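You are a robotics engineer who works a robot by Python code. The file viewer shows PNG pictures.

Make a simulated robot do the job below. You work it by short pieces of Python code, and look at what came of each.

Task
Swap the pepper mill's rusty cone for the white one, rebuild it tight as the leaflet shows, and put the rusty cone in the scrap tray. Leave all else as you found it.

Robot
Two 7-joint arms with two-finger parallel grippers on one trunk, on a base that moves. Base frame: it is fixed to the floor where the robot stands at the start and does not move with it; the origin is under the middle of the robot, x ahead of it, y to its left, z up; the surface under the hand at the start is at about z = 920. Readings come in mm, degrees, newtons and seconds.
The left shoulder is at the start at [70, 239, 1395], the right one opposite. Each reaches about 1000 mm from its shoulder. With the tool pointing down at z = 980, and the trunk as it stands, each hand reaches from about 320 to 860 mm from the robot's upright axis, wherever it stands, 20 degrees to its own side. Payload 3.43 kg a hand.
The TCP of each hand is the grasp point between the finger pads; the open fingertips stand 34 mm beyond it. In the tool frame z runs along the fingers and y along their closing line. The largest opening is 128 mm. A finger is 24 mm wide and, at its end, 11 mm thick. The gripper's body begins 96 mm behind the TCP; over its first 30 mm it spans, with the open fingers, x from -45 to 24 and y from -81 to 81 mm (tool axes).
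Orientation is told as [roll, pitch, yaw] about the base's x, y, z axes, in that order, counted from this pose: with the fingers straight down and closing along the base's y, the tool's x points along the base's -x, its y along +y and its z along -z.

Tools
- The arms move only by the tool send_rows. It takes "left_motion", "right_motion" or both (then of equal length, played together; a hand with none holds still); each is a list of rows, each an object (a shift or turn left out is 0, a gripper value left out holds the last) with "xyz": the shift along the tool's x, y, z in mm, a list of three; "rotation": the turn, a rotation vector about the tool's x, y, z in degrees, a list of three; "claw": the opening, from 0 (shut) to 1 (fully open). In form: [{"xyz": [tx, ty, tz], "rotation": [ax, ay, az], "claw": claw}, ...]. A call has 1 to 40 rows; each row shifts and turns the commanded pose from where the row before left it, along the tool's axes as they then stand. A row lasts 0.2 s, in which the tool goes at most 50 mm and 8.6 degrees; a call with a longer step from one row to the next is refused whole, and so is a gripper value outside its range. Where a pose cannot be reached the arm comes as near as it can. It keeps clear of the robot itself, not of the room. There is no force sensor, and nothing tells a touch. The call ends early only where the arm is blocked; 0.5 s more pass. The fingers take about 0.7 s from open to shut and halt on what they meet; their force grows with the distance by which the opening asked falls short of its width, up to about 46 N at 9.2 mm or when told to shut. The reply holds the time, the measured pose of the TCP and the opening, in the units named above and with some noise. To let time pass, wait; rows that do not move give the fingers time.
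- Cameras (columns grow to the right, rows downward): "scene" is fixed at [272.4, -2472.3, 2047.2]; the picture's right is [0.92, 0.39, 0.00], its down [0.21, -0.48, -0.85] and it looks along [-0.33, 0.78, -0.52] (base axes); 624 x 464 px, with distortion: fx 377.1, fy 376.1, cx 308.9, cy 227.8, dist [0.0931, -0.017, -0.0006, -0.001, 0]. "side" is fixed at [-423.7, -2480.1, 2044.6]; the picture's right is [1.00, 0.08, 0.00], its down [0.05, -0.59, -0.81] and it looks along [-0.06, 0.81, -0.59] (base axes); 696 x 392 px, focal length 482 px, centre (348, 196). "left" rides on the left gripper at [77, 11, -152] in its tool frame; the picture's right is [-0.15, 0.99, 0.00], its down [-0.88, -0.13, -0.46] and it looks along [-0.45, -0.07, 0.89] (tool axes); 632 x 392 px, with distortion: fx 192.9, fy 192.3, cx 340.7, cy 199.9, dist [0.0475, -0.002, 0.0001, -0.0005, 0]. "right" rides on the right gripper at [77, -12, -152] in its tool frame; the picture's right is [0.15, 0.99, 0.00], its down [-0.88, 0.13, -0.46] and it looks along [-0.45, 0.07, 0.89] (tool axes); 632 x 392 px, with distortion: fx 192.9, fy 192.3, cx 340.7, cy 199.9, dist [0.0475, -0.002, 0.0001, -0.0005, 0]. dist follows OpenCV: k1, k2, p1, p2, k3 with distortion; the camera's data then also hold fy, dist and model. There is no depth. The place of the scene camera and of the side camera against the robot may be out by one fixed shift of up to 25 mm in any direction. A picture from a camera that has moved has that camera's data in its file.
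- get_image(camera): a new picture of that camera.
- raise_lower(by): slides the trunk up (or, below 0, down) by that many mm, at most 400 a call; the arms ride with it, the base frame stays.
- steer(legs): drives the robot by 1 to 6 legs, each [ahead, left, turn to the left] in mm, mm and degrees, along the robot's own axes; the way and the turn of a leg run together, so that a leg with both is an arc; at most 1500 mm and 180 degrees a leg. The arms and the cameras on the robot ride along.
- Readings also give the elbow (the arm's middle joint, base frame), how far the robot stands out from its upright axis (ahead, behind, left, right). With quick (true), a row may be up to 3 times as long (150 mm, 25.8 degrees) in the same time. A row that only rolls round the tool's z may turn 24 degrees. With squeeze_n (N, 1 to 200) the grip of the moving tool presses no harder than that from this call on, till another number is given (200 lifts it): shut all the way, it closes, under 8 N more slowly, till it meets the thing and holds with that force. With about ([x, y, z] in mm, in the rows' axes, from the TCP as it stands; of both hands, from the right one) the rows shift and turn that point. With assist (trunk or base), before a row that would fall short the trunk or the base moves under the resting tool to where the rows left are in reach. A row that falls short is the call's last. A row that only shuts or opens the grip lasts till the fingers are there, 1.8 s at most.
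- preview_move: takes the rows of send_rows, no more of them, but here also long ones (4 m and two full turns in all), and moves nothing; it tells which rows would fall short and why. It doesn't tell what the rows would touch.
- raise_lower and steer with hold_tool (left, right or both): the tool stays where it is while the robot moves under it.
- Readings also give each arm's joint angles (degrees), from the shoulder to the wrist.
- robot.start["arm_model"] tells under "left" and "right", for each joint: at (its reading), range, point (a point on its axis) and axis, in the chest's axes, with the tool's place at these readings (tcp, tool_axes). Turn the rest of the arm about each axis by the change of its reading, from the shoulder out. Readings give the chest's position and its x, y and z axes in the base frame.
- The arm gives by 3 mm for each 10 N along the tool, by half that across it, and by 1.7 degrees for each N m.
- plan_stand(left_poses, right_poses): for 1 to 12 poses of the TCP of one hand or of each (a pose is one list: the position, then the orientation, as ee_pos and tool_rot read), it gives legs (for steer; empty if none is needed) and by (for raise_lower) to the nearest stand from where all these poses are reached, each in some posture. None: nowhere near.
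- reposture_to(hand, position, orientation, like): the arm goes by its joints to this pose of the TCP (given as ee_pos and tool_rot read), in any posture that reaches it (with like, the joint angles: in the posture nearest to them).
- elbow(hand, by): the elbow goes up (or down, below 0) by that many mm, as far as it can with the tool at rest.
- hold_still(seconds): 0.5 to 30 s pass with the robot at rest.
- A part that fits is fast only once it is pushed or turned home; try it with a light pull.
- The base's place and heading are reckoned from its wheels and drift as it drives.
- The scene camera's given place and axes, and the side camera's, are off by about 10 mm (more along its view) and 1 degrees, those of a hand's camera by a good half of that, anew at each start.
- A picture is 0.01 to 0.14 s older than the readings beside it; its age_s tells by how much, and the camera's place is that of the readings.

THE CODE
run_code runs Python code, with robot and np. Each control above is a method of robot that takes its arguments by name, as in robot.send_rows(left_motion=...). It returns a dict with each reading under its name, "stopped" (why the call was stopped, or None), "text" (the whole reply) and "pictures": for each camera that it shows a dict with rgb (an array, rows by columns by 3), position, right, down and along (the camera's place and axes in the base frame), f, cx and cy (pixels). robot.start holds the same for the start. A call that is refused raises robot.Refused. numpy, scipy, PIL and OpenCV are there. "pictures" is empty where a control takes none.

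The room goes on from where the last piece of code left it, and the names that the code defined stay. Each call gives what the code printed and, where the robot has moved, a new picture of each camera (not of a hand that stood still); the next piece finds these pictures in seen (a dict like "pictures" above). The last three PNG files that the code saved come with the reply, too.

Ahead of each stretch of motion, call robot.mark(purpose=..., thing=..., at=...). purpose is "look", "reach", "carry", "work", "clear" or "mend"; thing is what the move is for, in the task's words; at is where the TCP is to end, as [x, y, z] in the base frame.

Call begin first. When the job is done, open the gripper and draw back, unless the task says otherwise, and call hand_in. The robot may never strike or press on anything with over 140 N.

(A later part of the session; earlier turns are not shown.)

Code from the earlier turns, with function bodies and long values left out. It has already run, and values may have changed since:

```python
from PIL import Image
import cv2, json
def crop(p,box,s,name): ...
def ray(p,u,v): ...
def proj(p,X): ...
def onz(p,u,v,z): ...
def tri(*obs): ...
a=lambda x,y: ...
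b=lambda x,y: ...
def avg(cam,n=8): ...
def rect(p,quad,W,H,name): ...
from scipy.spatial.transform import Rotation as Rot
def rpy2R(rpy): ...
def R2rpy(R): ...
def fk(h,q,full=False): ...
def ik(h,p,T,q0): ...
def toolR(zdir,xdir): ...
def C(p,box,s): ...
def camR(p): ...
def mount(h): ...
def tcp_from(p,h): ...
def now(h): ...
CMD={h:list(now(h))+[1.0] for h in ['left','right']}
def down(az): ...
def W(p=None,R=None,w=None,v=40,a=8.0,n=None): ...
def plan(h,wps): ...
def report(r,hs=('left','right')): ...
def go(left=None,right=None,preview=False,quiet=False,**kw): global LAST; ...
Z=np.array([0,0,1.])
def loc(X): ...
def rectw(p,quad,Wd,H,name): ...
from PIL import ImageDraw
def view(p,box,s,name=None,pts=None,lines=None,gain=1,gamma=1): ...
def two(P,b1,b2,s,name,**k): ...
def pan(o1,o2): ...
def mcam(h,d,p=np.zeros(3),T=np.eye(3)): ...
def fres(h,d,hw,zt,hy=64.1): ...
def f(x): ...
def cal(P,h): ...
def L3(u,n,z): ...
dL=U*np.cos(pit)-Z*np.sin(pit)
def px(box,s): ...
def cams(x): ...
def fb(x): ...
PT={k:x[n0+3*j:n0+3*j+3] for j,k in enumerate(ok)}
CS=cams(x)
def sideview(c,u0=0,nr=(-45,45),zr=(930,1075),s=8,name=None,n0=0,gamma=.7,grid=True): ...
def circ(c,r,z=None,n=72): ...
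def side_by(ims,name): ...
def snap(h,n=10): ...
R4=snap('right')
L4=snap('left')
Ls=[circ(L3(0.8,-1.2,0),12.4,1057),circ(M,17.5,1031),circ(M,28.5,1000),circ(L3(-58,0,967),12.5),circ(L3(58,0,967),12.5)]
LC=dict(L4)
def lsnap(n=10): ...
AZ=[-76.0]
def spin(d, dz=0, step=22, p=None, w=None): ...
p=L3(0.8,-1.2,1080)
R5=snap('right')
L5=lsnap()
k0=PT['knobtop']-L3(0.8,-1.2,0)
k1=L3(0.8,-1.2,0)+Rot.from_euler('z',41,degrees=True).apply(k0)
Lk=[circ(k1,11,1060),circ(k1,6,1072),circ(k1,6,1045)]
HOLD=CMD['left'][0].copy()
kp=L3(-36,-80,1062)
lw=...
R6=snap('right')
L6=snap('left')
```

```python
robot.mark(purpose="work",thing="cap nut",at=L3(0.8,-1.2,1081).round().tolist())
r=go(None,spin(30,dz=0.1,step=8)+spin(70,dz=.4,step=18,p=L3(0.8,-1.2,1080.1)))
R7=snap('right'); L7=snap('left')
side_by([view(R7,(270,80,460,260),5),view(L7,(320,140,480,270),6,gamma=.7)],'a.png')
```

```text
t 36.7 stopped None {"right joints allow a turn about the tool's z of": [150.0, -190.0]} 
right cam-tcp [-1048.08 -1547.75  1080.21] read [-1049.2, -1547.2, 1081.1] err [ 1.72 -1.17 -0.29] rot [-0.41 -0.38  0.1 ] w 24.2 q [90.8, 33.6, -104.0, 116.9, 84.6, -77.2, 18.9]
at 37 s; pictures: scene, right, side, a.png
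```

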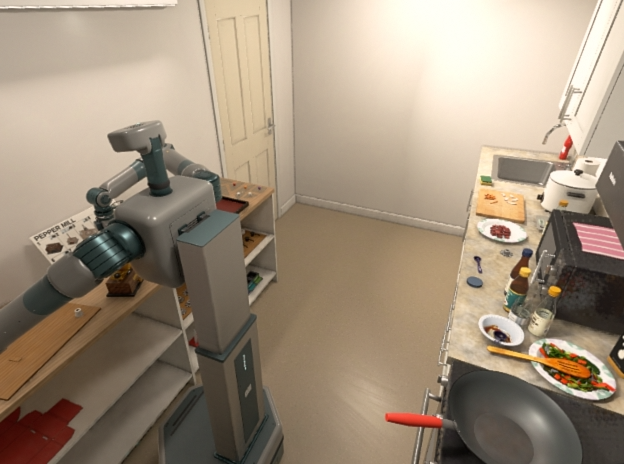

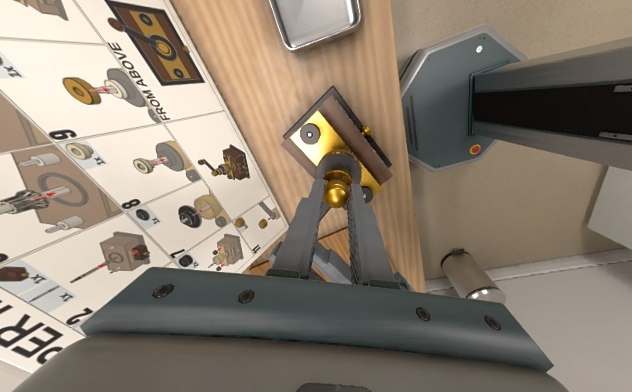

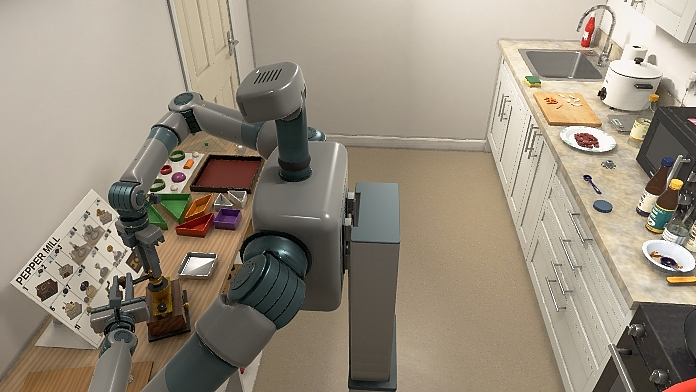

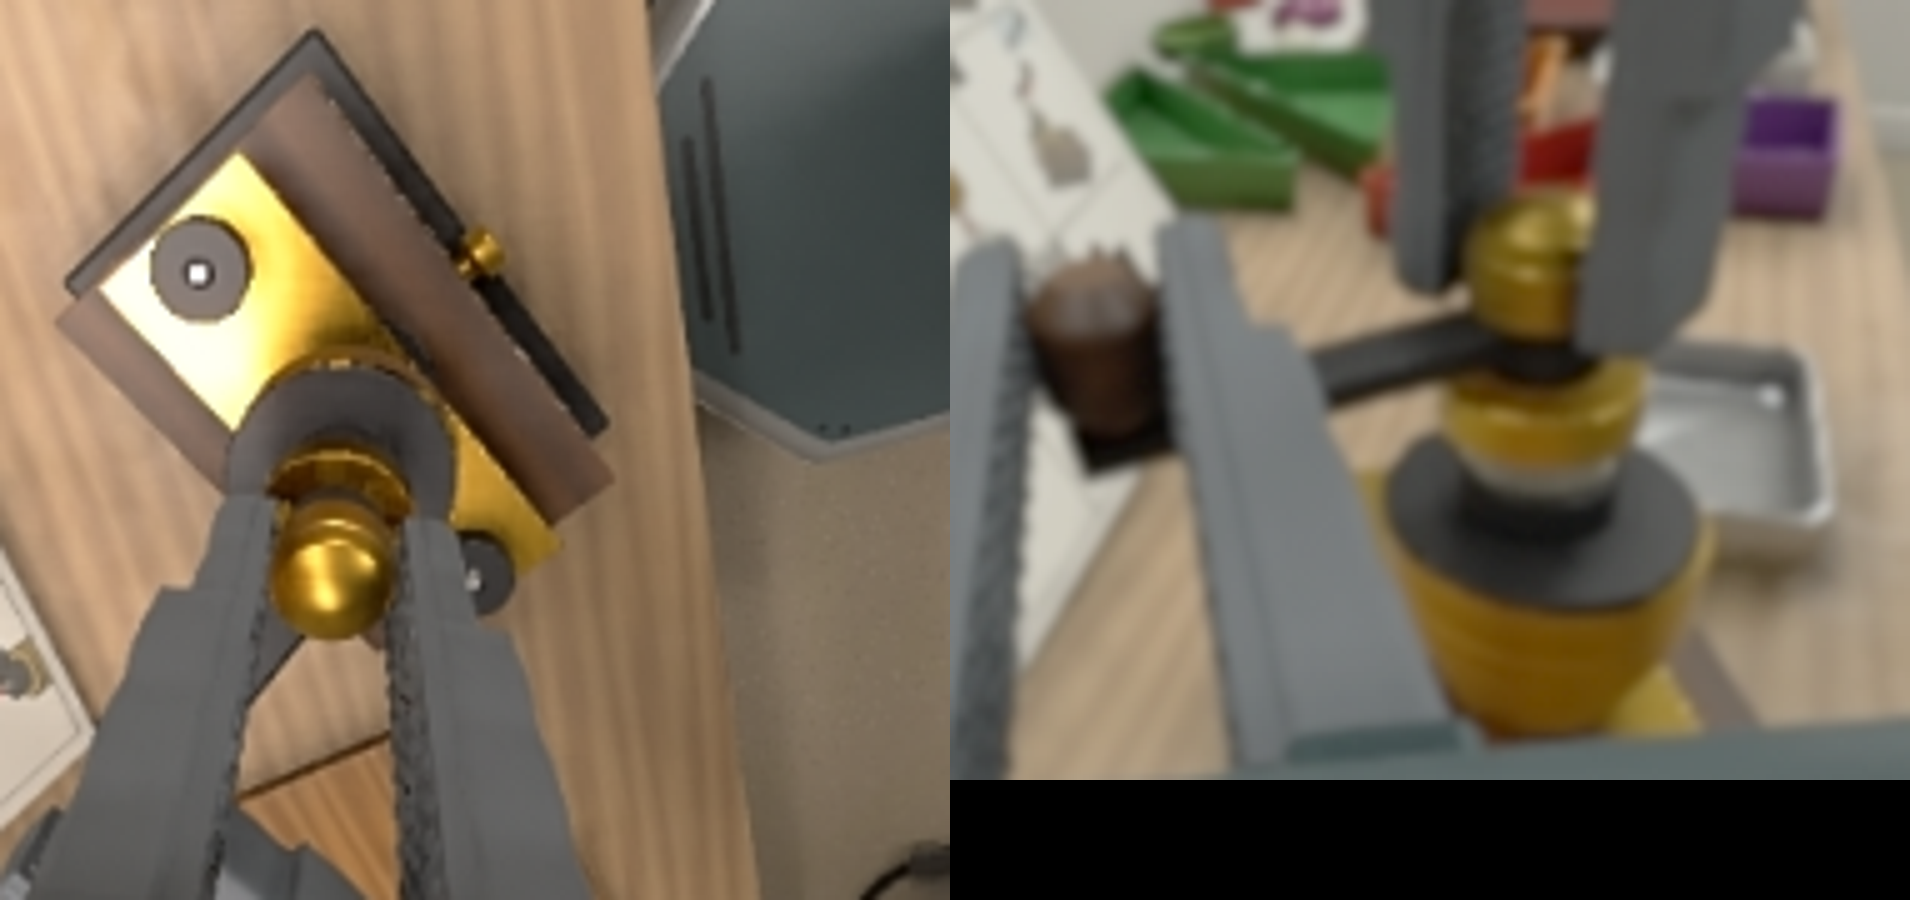

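```python
r=go(None,spin(180,dz=1.3,step=23))
R8=snap('right'); L8=snap('left')
side_by([view(L6,(385,150,455,240),9,gamma=.7),view(L8,(385,150,455,240),9,gamma=.7)],'a.png')
BL=PT['leafBL'];BR=PT['leafBR']; UPV=np.array([-166,-2,248.]); LEAF=[BL+UPV,BR+UPV,BR,BL]
rectw(R7,LEAF,1490,1050,'b.png');rectw(R8,LEAF,1490,1050,'c.png');
```

```text
t 38.9 stopped None {"right joints allow a turn about the tool's z of": [330.0, -10.0]} 
right cam-tcp [-1049.75 -1548.17  1082.43] read [-1049.5, -1546.5, 1081.3] err [ 0.05 -1.59  0.63] rot [-0.18 -0.44 -0.06] w 23.8 q [95.2, 32.6, -109.0, 117.0, 86.7, -73.4, -160.5]
at 39 s; pictures: scene, right, side, a.png, b.png, c.png
```

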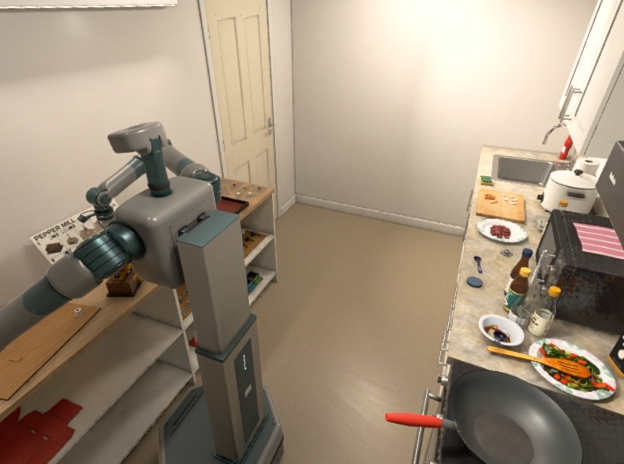

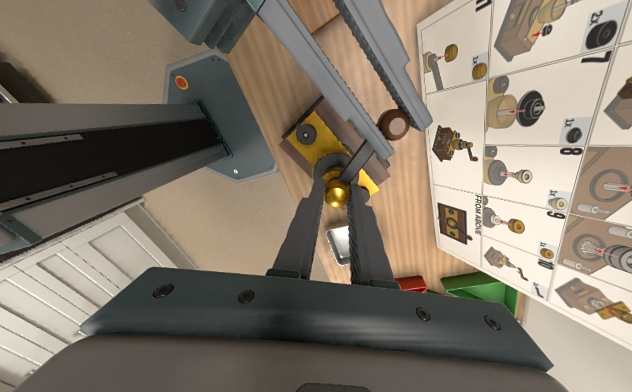

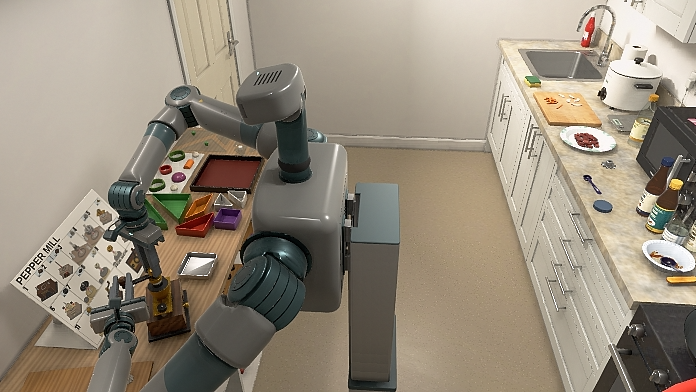

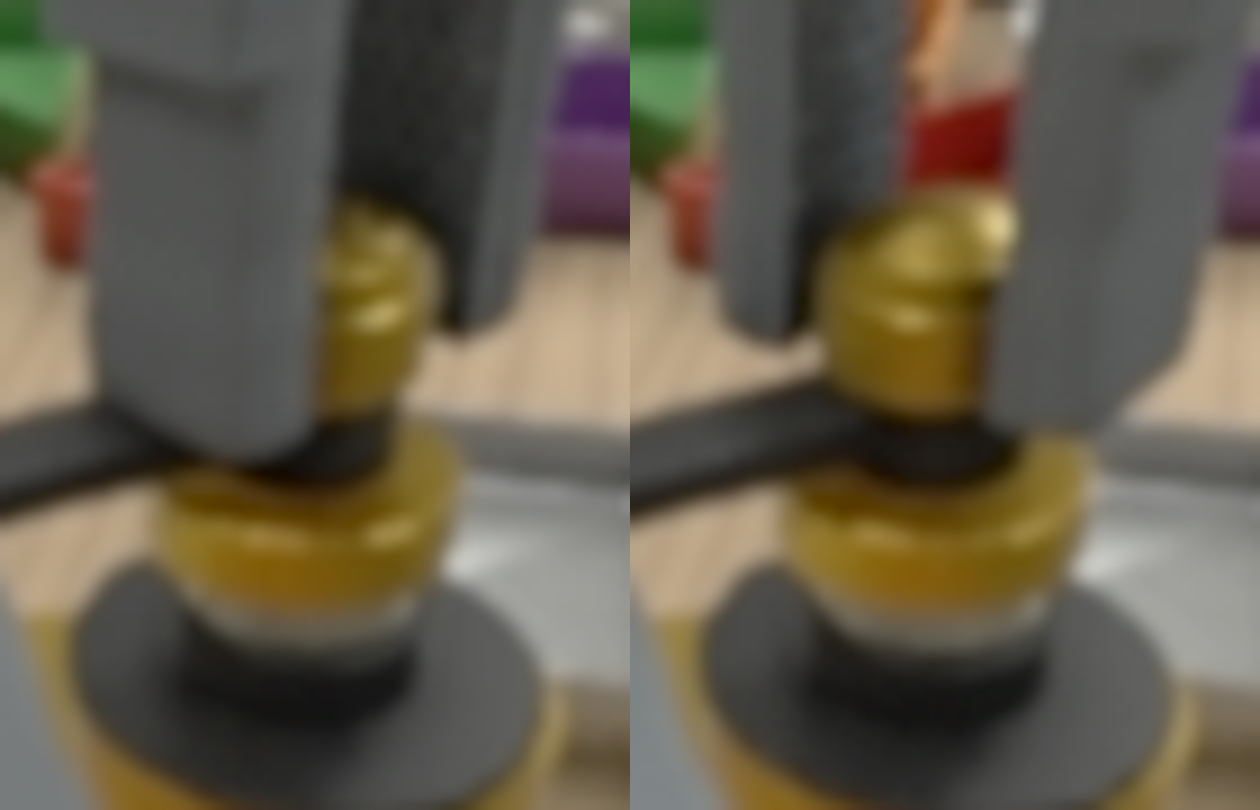

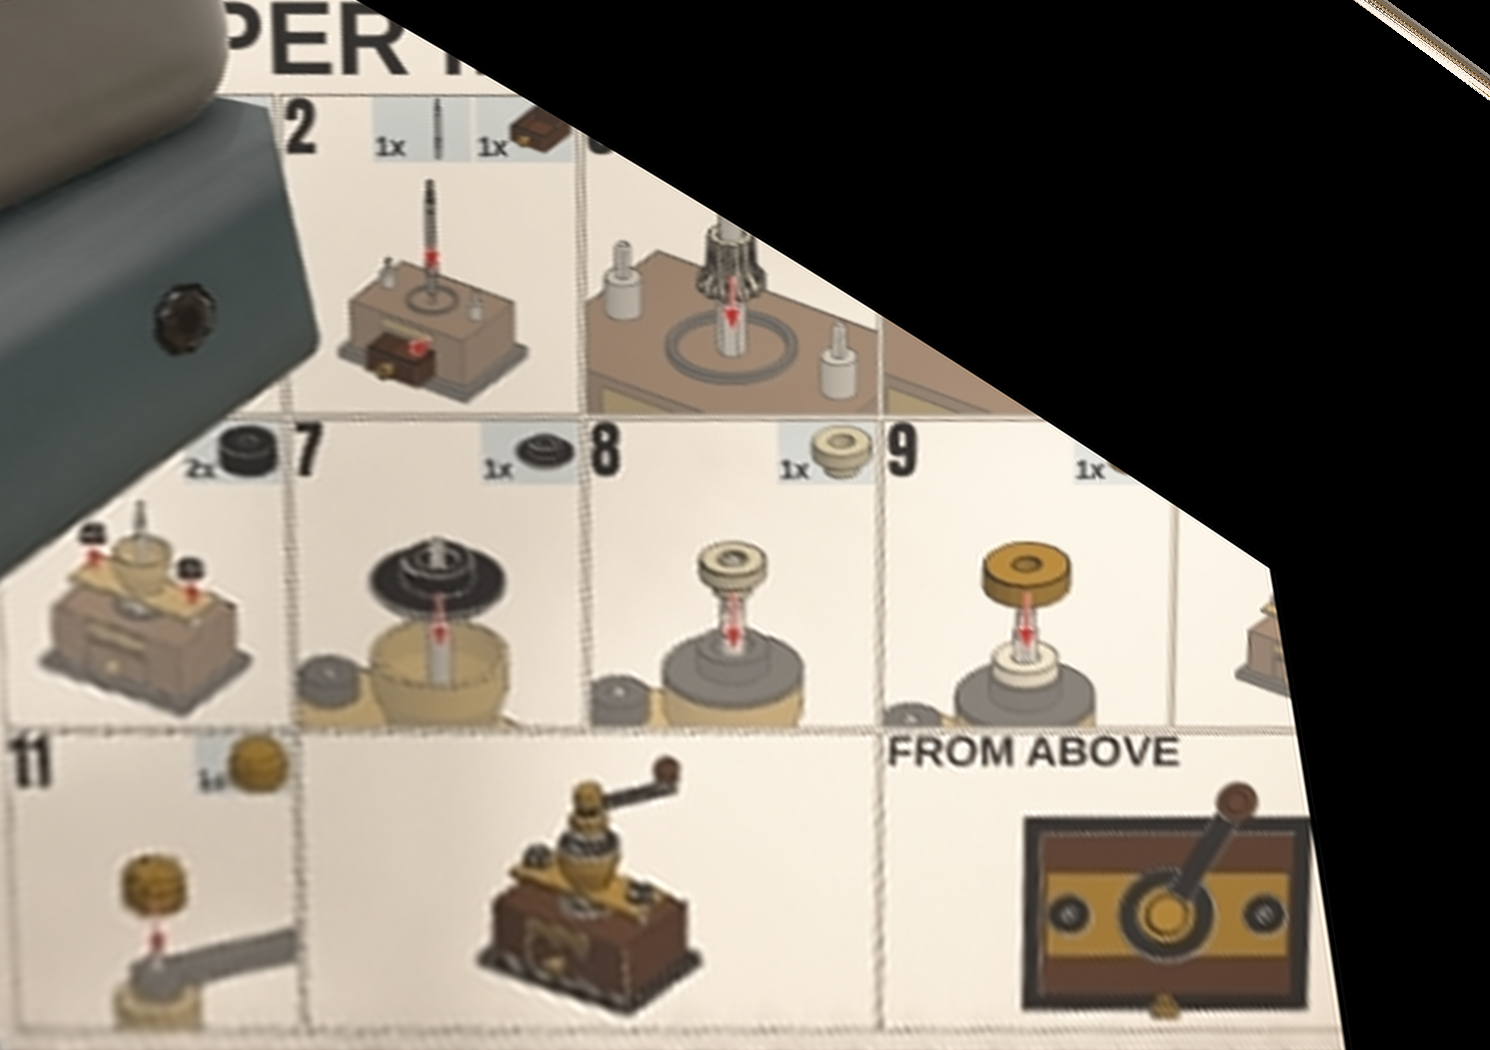

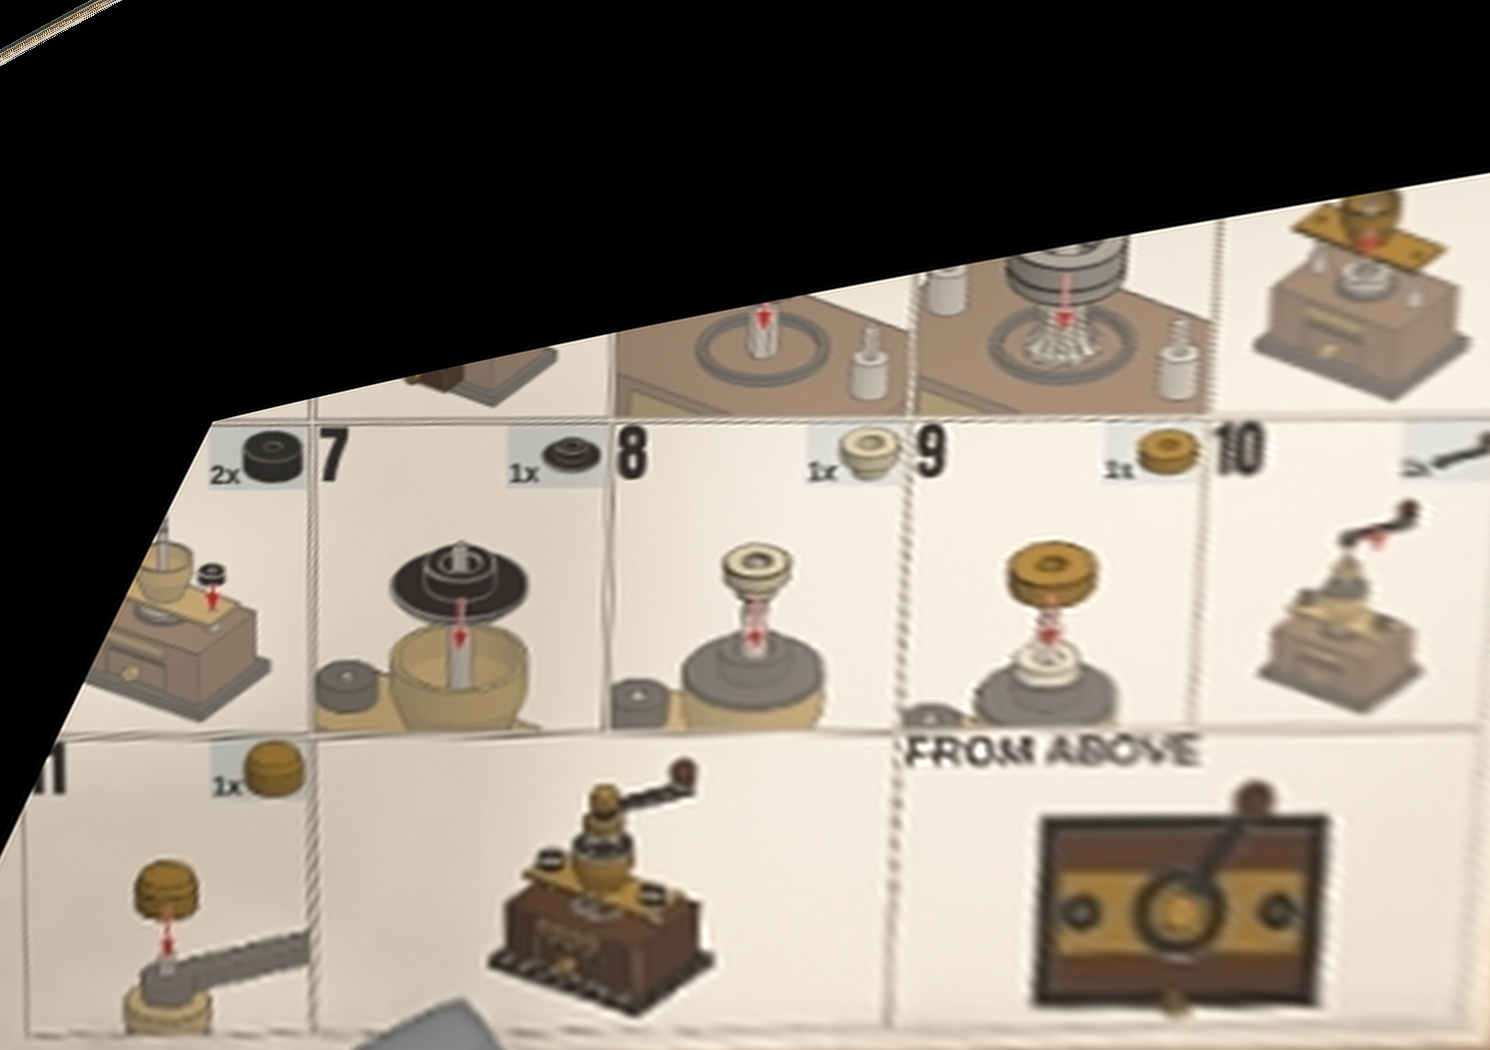

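```python
r=go(None,[W(CMD['right'][0]+2.5*Z,n=2)])
R9=snap('right'); L9=snap('left')
side_by([view(L8,(385,150,455,270),9,gamma=.7),view(L9,(385,150,455,270),9,gamma=.7)],'a.png')
def shift(A,B,box):
    g=lambda P:cv2.cvtColor(P['rgb'],cv2.COLOR_RGB2GRAY).astype(np.float32)
    a=g(A)[box[1]:box[3],box[0]:box[2]]; w=np.float32([[1,0,box[0]],[0,1,box[1]]])
    try: cc,w=cv2.findTransformECC(a,g(B),w,cv2.MOTION_TRANSLATION,(3,100,1e-5),None,1)
    except Exception as e: return None
    return np.round(w[:,2]-box[:2],2),round(cc,3)
for nm,bx in {'nut':(408,168,428,192),'adj':(398,205,440,222),'lid':(388,220,450,245),'leaflet':(150,180,220,230)}.items(): print(nm,shift(L7,L8,bx),shift(L8,L9,bx))
```

```text
t 39.6 stopped None {"right joints allow a turn about the tool's z of": [330.0, -10.0]} 
right cam-tcp [-1047.85 -1547.03  1083.47] read [-1050.3, -1546.9, 1083.4] err [ 1.95 -0.45 -0.83] rot [-0.07 -0.41 -0.18] w 23.8 q [95.3, 32.6, -109.0, 117.1, 86.8, -73.5, -160.4]
nut (array([ 0.3 , -0.31]), 0.98) (array([ 0.11, -0.12]), 0.992)
adj (array([0.11, 0.04]), 0.998) (array([-0.27,  0.46]), 0.991)
lid (array([0.36, 0.08]), 0.999) (array([-0.19,  0.78]), 0.998)
leaflet (array([ 0.72, -0.36]), 0.999) (array([-0.12,  0.34]), 1.0)
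at 40 s; pictures: scene, side, a.png
```

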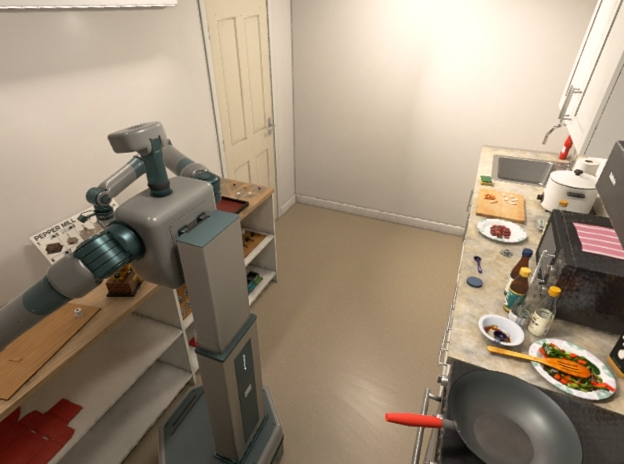

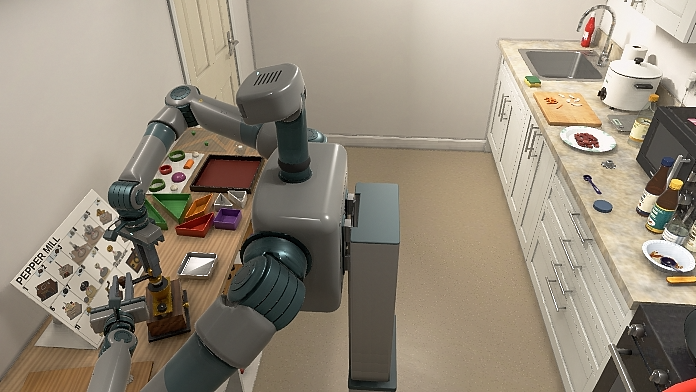

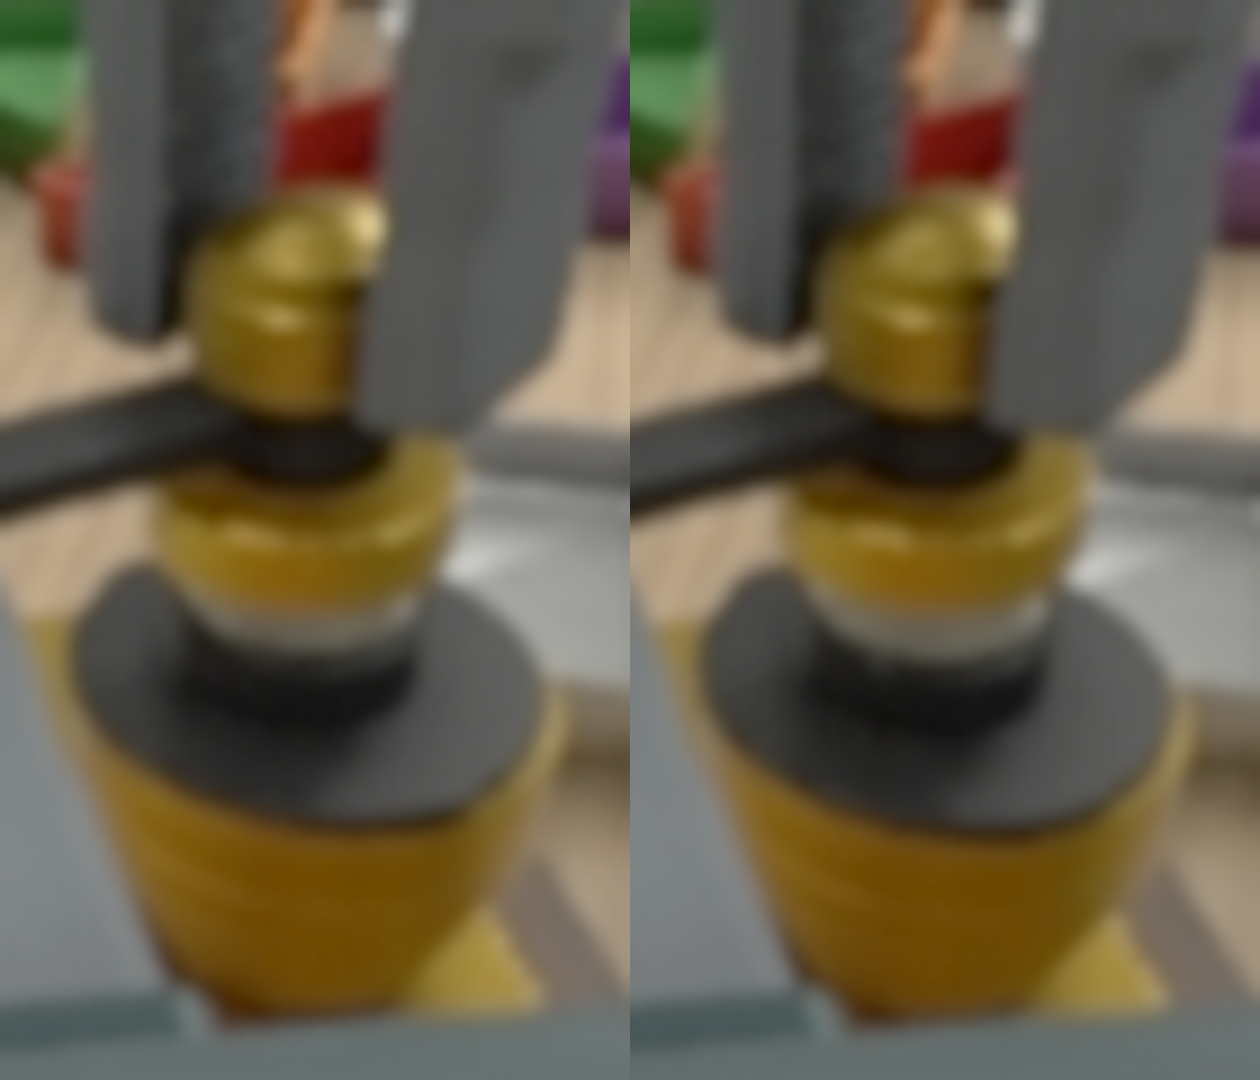

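```python
CAP=L3(0.8,-1.2,0)
def stroke(c,z,d,rise,wo,wc,step=23.5):
    # let go, wind back by d, grip at height z, turn by d
    p=c+Z*z
    return [W(p),W(w=wo)]+spin(-d,p=p,step=step)+[W(w=wc)]+spin(d,dz=rise,p=p,step=step)
r=go(None,stroke(CAP,1080.6,325,2.5,33,10))
R10=snap('right'); L10=snap('left')
side_by([view(L8,(385,150,455,270),9,gamma=.7),view(L10,(385,150,455,270),9,gamma=.7)],'a.png')
BX={'nut':(408,168,428,192),'adj':(398,205,440,217),'lid':(388,228,450,245),'leaflet':(150,180,220,230)}
for nm,bx in BX.items(): print(nm,shift(L8,L10,bx))
```

```text
t 47.2 stopped None {"right joints allow a turn about the tool's z of": [330.0, -10.0]} 
right cam-tcp [-1049.65 -1548.18  1081.34] read [-1049.2, -1547.1, 1082.7] err [ 0.15 -1.6  -1.76] rot [-0.55 -0.4  -0.14] w 23.2 q [95.1, 32.8, -108.9, 117.1, 86.8, -73.2, -160.6]
nut (array([ 0.07, -0.61]), 0.99)
adj (array([-0.14,  0.15]), 0.998)
lid (array([-0.22, -0.19]), 0.998)
leaflet (array([ 0.62, -0.51]), 0.999)
at 47 s; pictures: scene, side, a.png
```

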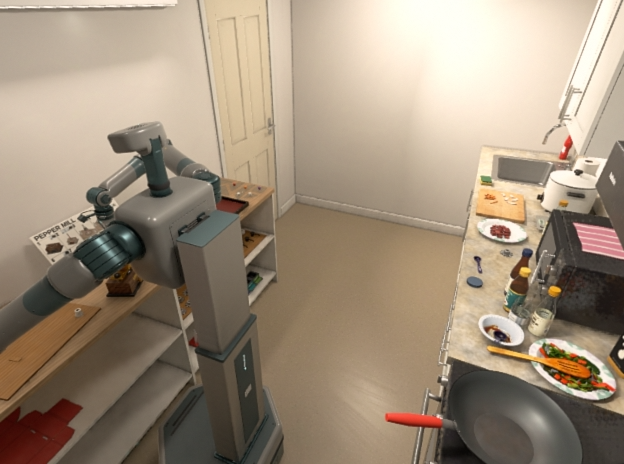

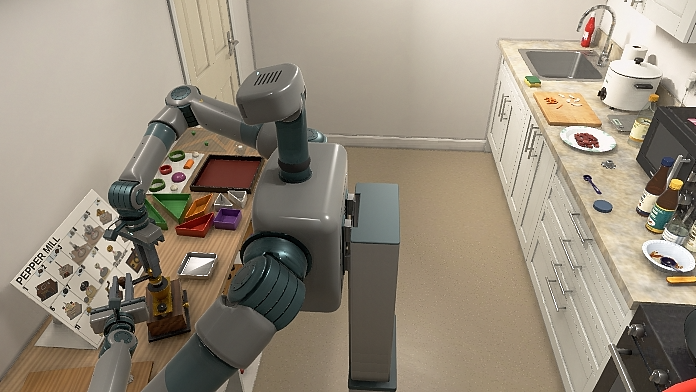

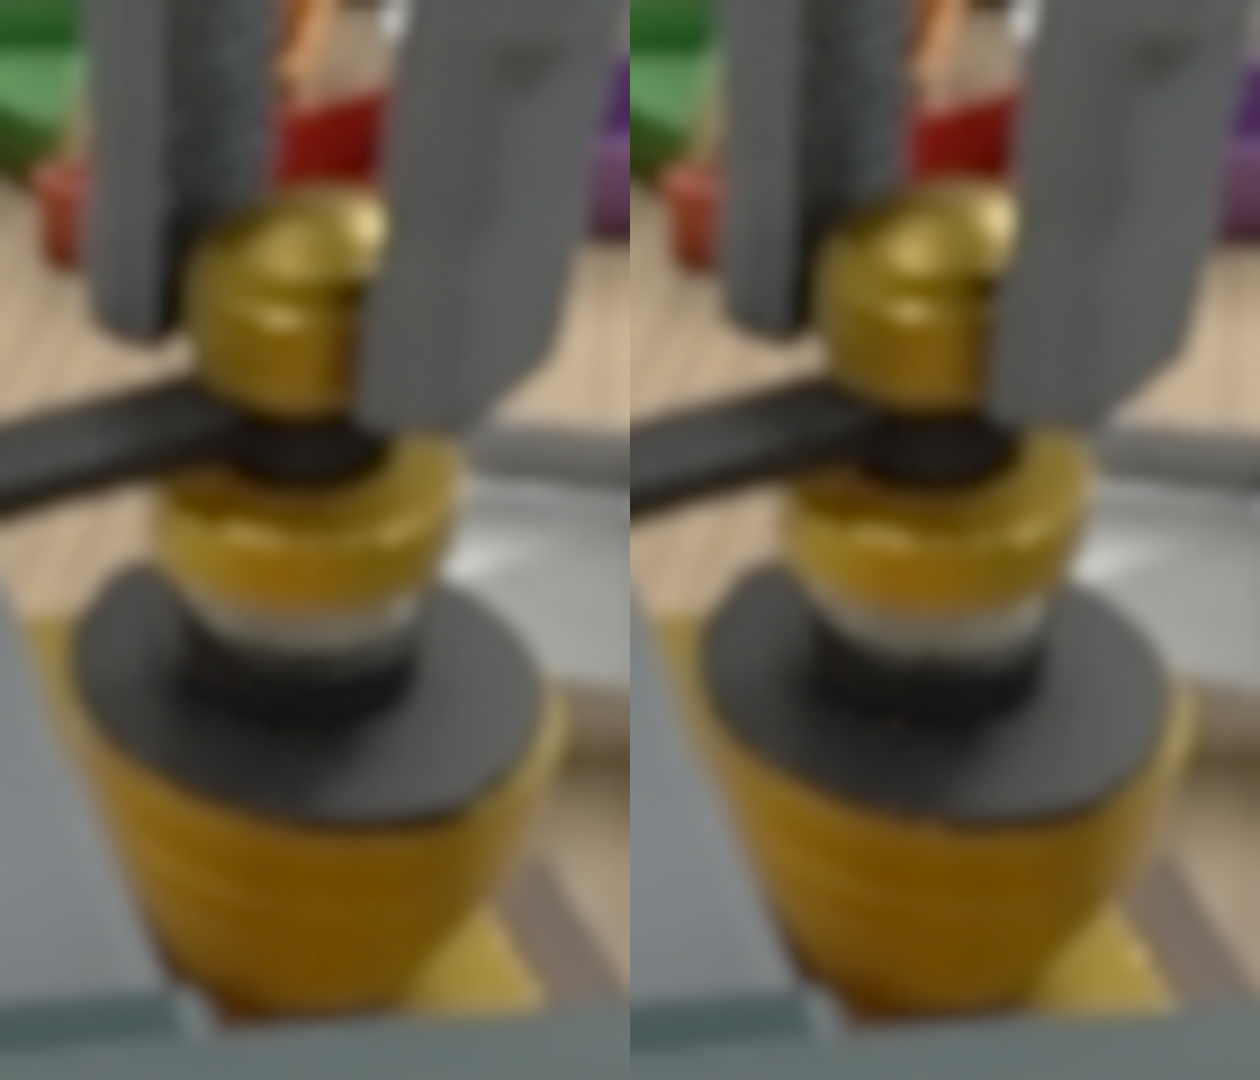

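```python
r=go(None,stroke(CAP,1081.3,325,3.2,33,10))
R11=snap('right'); L11=snap('left')
side_by([view(L10,(385,150,455,270),9,gamma=.7),view(L11,(385,150,455,270),9,gamma=.7)],'a.png')
for nm,bx in BX.items(): print(nm,shift(L10,L11,bx))
```

```text
t 54.8 stopped None {"right joints allow a turn about the tool's z of": [330.0, -10.0]} 
right cam-tcp [-1048.6  -1549.26  1084.24] read [-1049.9, -1547.5, 1083.4] err [ 1.2  -2.68 -0.26] rot [-0.44 -0.55  0.21] w 23.2 q [94.3, 32.9, -108.0, 117.0, 86.4, -74.0, -161.0]
nut (array([-0.09, -1.11]), 0.993)
adj (array([-0.06,  0.09]), 0.996)
lid (array([-0.11,  0.26]), 0.999)
leaflet (array([-0.41,  0.11]), 1.0)
at 55 s; pictures: scene, side, a.png
```

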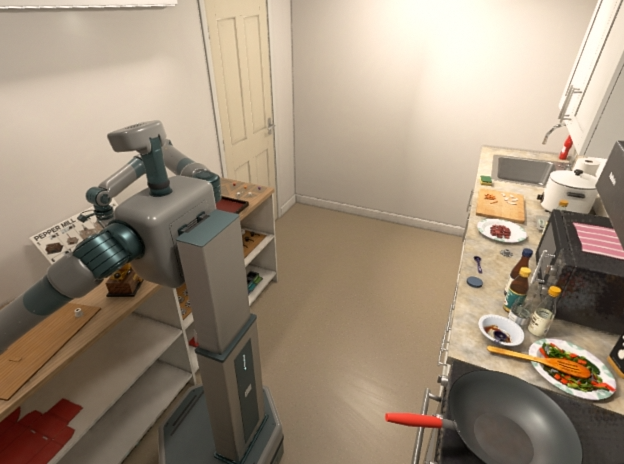

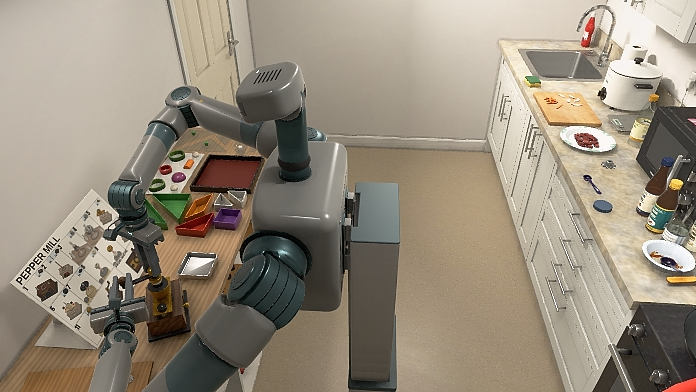

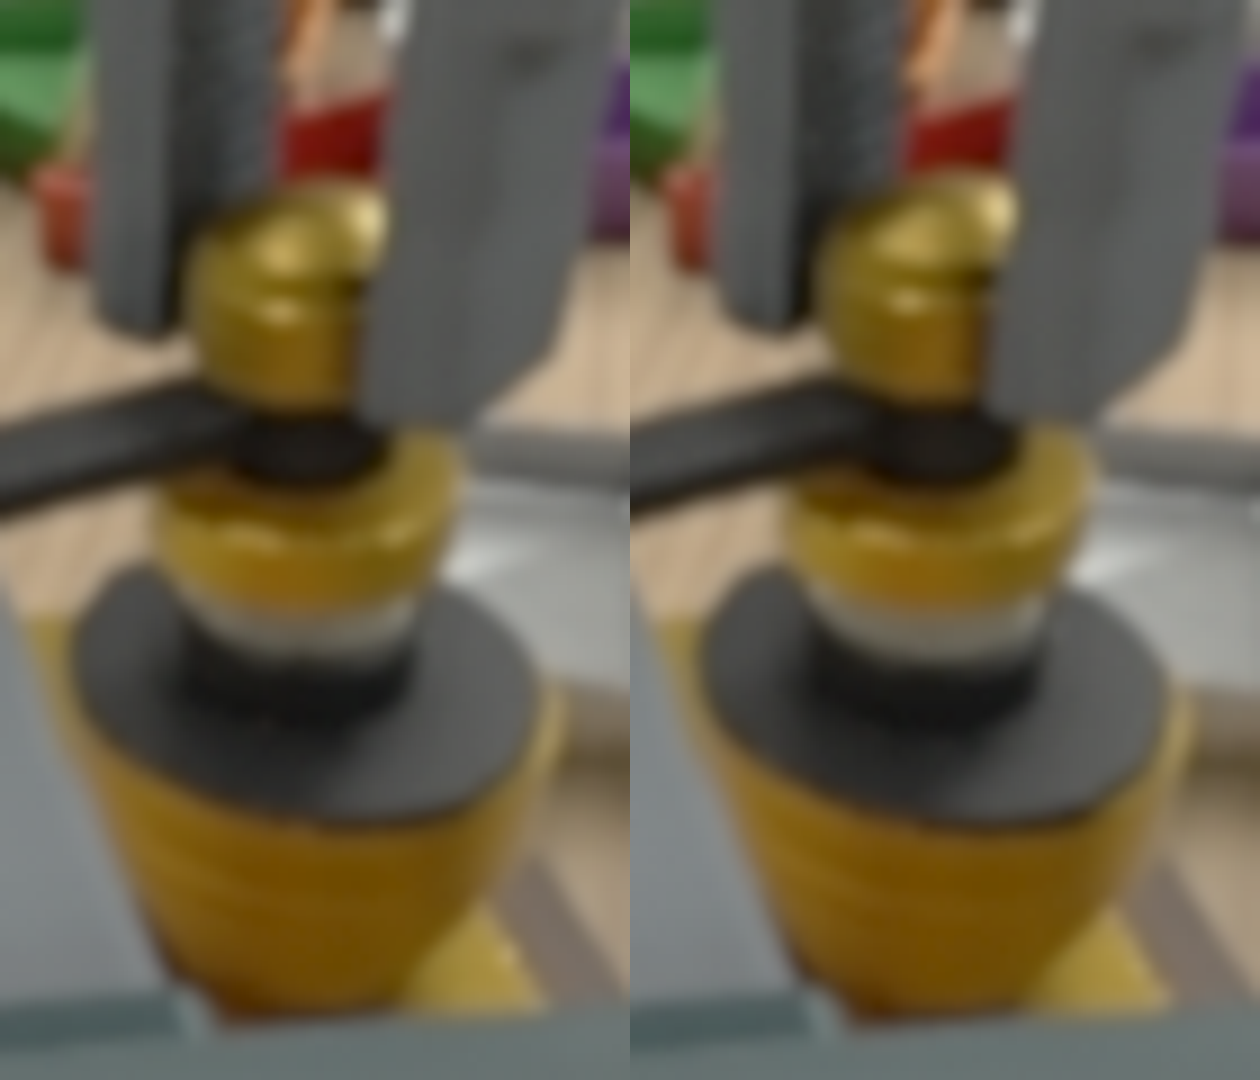

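```python
r=go(None,stroke(CAP,1082.6,325,3.5,33,10))
R12=snap('right'); L12=snap('left')
side_by([view(L11,(385,150,455,270),9,gamma=.7),view(L12,(385,150,455,270),9,gamma=.7)],'a.png')
for nm,bx in BX.items(): print(nm,shift(L11,L12,bx))
```

```text
t 62.4 stopped None {"right joints allow a turn about the tool's z of": [330.0, -10.0]} 
right cam-tcp [-1048.39 -1547.87  1084.61] read [-1050.1, -1547.9, 1084.7] err [ 1.41 -1.29 -1.49] rot [-0.43 -0.46  0.18] w 23.2 q [93.6, 33.1, -107.2, 117.0, 86.0, -74.5, -161.1]
nut (array([ 0.19, -0.87]), 0.988)
adj (array([ 0.03, -0.1 ]), 0.998)
lid (array([0.02, 0.01]), 0.999)
leaflet (array([-0.35, -0.15]), 1.0)
at 62 s; pictures: scene, side, a.png
```

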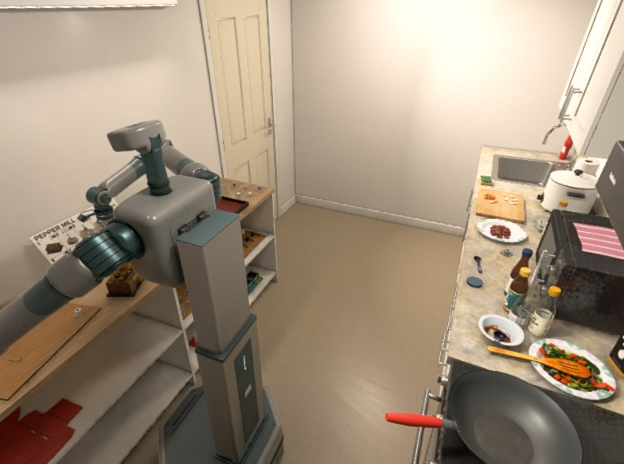

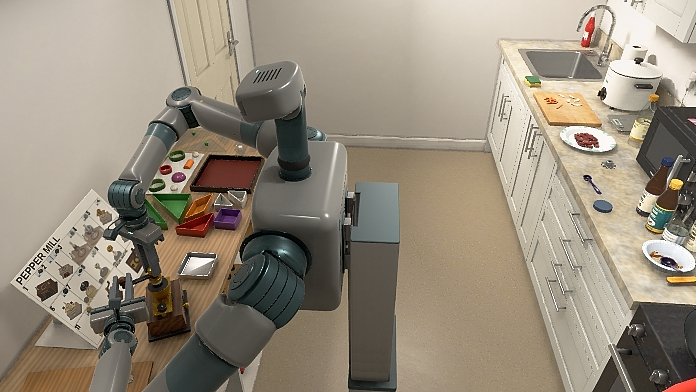

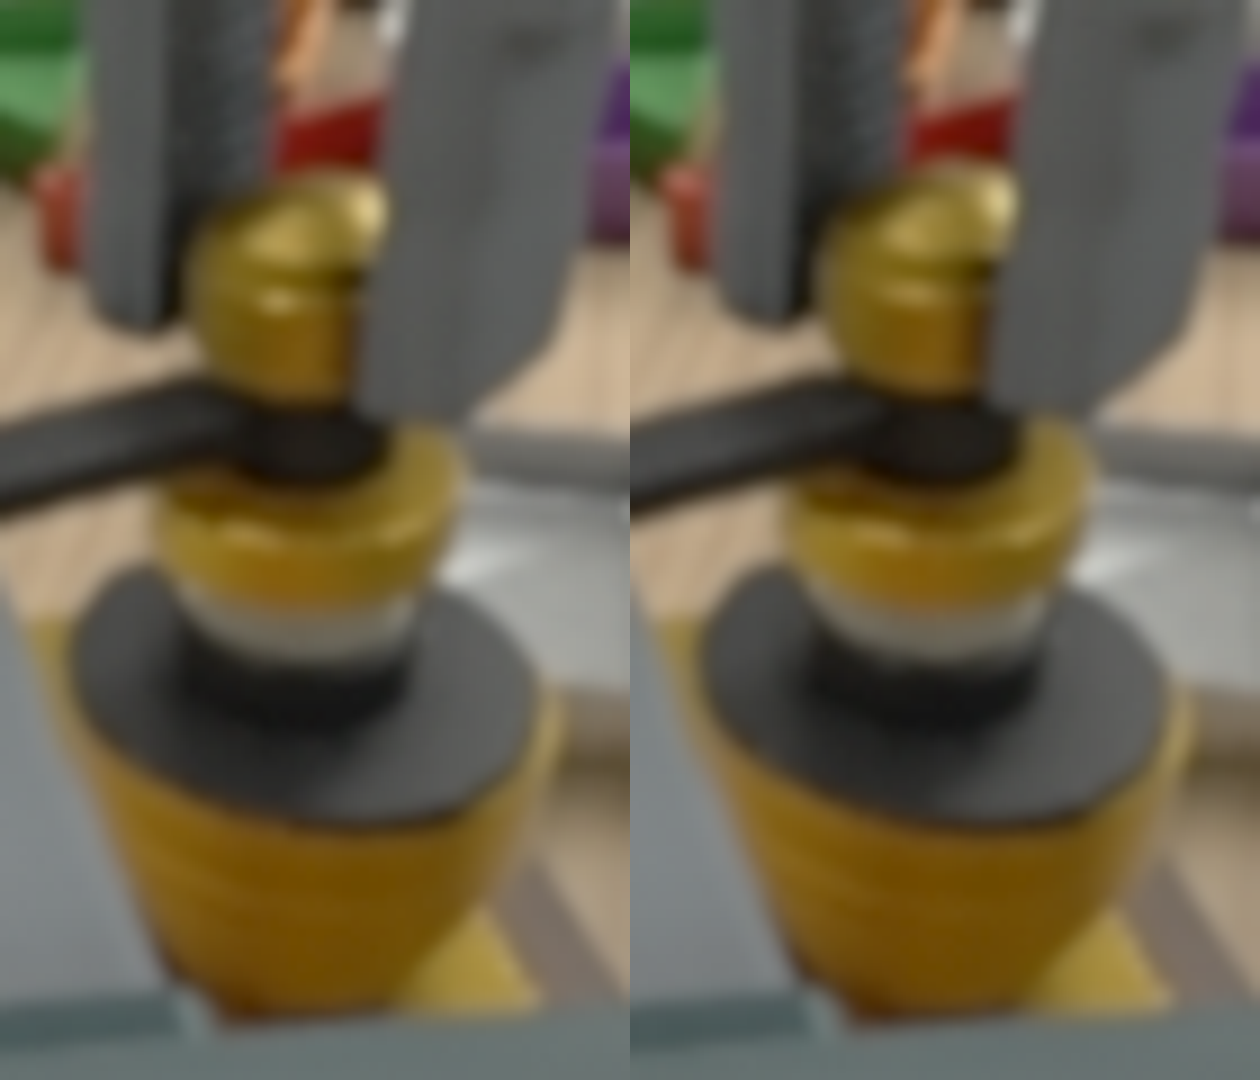

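```python
r=go(None,stroke(CAP,1083.7,325,3.5,33,10))
R13=snap('right'); L13=snap('left')
side_by([view(L12,(385,150,455,270),9,gamma=.7),view(L13,(385,150,455,270),9,gamma=.7)],'a.png')
BX['nut']=(408,165,428,188)
for nm,bx in BX.items(): print(nm,shift(L12,L13,bx))
```

```text
t 70.0 stopped None {"right joints allow a turn about the tool's z of": [330.0, -10.0]} 
right cam-tcp [-1048.74 -1546.82  1085.21] read [-1049.6, -1546.3, 1085.2] err [ 1.06 -0.24 -1.99] rot [-0.12 -0.18 -0.06] w 23.2 q [94.6, 32.9, -107.8, 117.1, 86.4, -74.5, -160.5]
nut (array([-0.37, -2.68]), 0.979)
adj (array([ 0.54, -0.39]), 0.989)
lid (array([ 0.78, -0.36]), 0.996)
leaflet (array([0.87, 0.71]), 0.999)
at 70 s; pictures: scene, left, side, a.png
```

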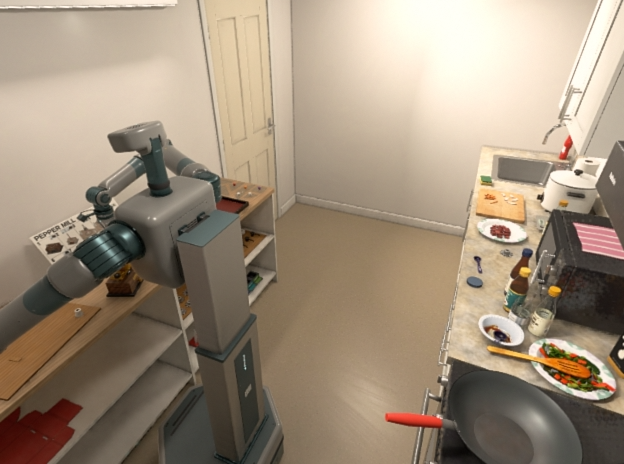

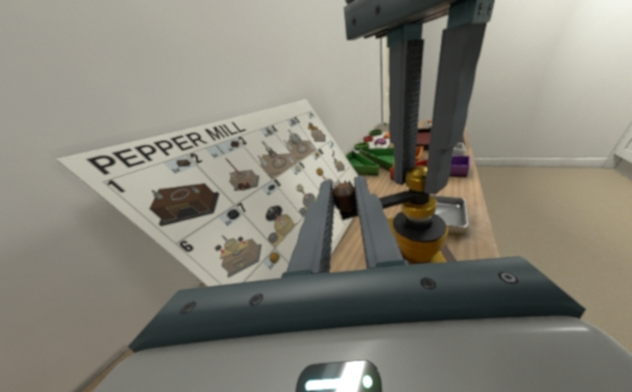

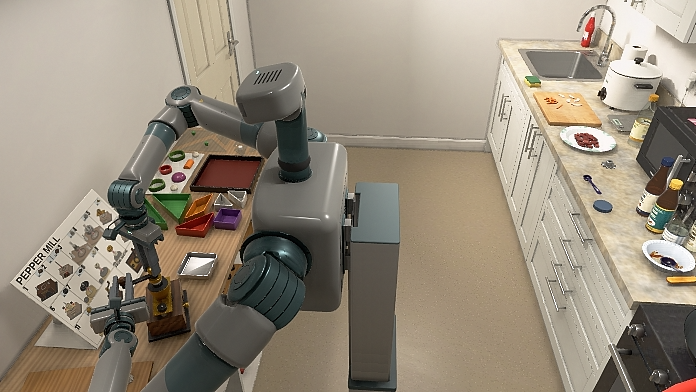

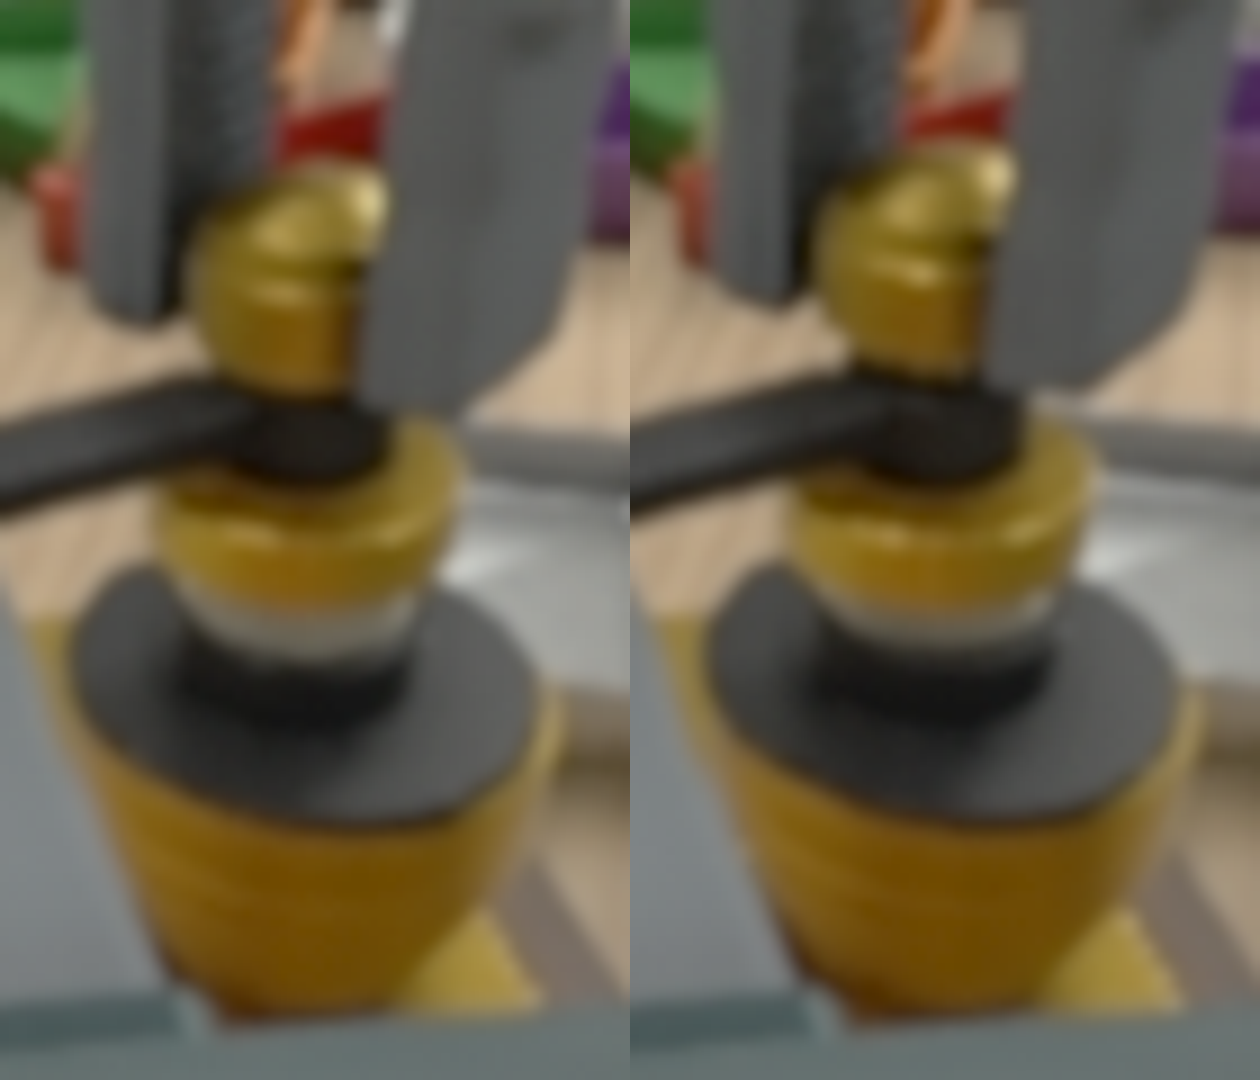

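```python
def top(c,xr,yr,z,s=2):
    return rectw(c,[[xr[0],yr[0],z],[xr[0],yr[1],z],[xr[1],yr[1],z],[xr[1],yr[0],z]],int((yr[1]-yr[0])*s)+1,int((xr[1]-xr[0])*s)+1,None)
def sweep(c1,c2,xr,yr,zs):
    out=[]
    for z in zs:
        g=[]
        for c in (c1,c2):
            a=cv2.cvtColor(top(c,xr,yr,z,1),cv2.COLOR_RGB2GRAY).astype(np.float32); a=cv2.GaussianBlur(a,(0,0),1)-cv2.GaussianBlur(a,(0,0),6); g.append(a)
        out.append(np.sum(g[0]*g[1])/np.sqrt(np.sum(g[0]**2)*np.sum(g[1]**2)))
    i=np.argmax(out); return zs[i],round(float(out[i]),2)
zs=np.arange(845,880,.5)
for n1,c1,n2,c2 in [('R2',CS['R2'],'R7',R7),('R5',R5,'R7',R7),('R3',CS['R3'],'R7',R7),('R2',CS['R2'],'R4',R4),('R1',CS['R1'],'R7',R7),('R2',CS['R2'],'R8',R8)]:
    print(n1,n2,sweep(c1,c2,(-990,-930),(-1470,-1410),zs),sweep(c1,c2,(-1190,-1130),(-1440,-1400),zs),sweep(c1,c2,(-1180,-1120),(-1690,-1640),zs),sweep(c1,c2,(-1220,-1150),(-1830,-1770),zs))
o=top(CS['R2'],(-1300,-880),(-1900,-1100),861,1.8); im=Image.fromarray(o); d=ImageDraw.Draw(im)
for x in range(-1300,-879,50):
    for y in range(-1900,-1099,50):
        X,Y=(y+1900)*1.8,(x+1300)*1.8; d.ellipse([X-1.5,Y-1.5,X+1.5,Y+1.5],fill=(0,0,255))
        if x==-1300 : d.text((X,Y),str(y),fill=(255,0,0))
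        if y==-1900 : d.text((X,Y),str(x),fill=(255,0,0))
im.save('a.png')
```

```text
R2 R7 (np.float64(864.0), 0.98) (np.float64(872.5), 0.96) (np.float64(873.5), 0.08) (np.float64(879.5), 0.24)
R5 R7 (np.float64(860.0), 0.98) (np.float64(855.5), -0.0) (np.float64(868.0), 0.09) (np.float64(879.5), 0.07)
R3 R7 (np.float64(866.5), 0.98) (np.float64(877.5), 0.08) (np.float64(878.5), 0.1) (np.float64(876.0), 0.07)
R2 R4 (np.float64(867.5), 0.98) (np.float64(849.5), 0.11) (np.float64(868.0), 0.97) (np.float64(877.0), 0.02)
R1 R7 (np.float64(863.0), 0.97) (np.float64(846.0), 0.95) (np.float64(879.5), 0.08) (np.float64(845.0), -0.0)
code30:9: RuntimeWarning: invalid value encountered in scalar divide
  out.append(np.sum(g[0]*g[1])/np.sqrt(np.sum(g[0]**2)*np.sum(g[1]**2)))
R2 R8 (np.float64(845.0), 0.12) (np.float64(861.0), 0.98) (np.float64(870.5), 0.1) (np.float64(845.0), nan)
at 70 s; pictures: a.png
```

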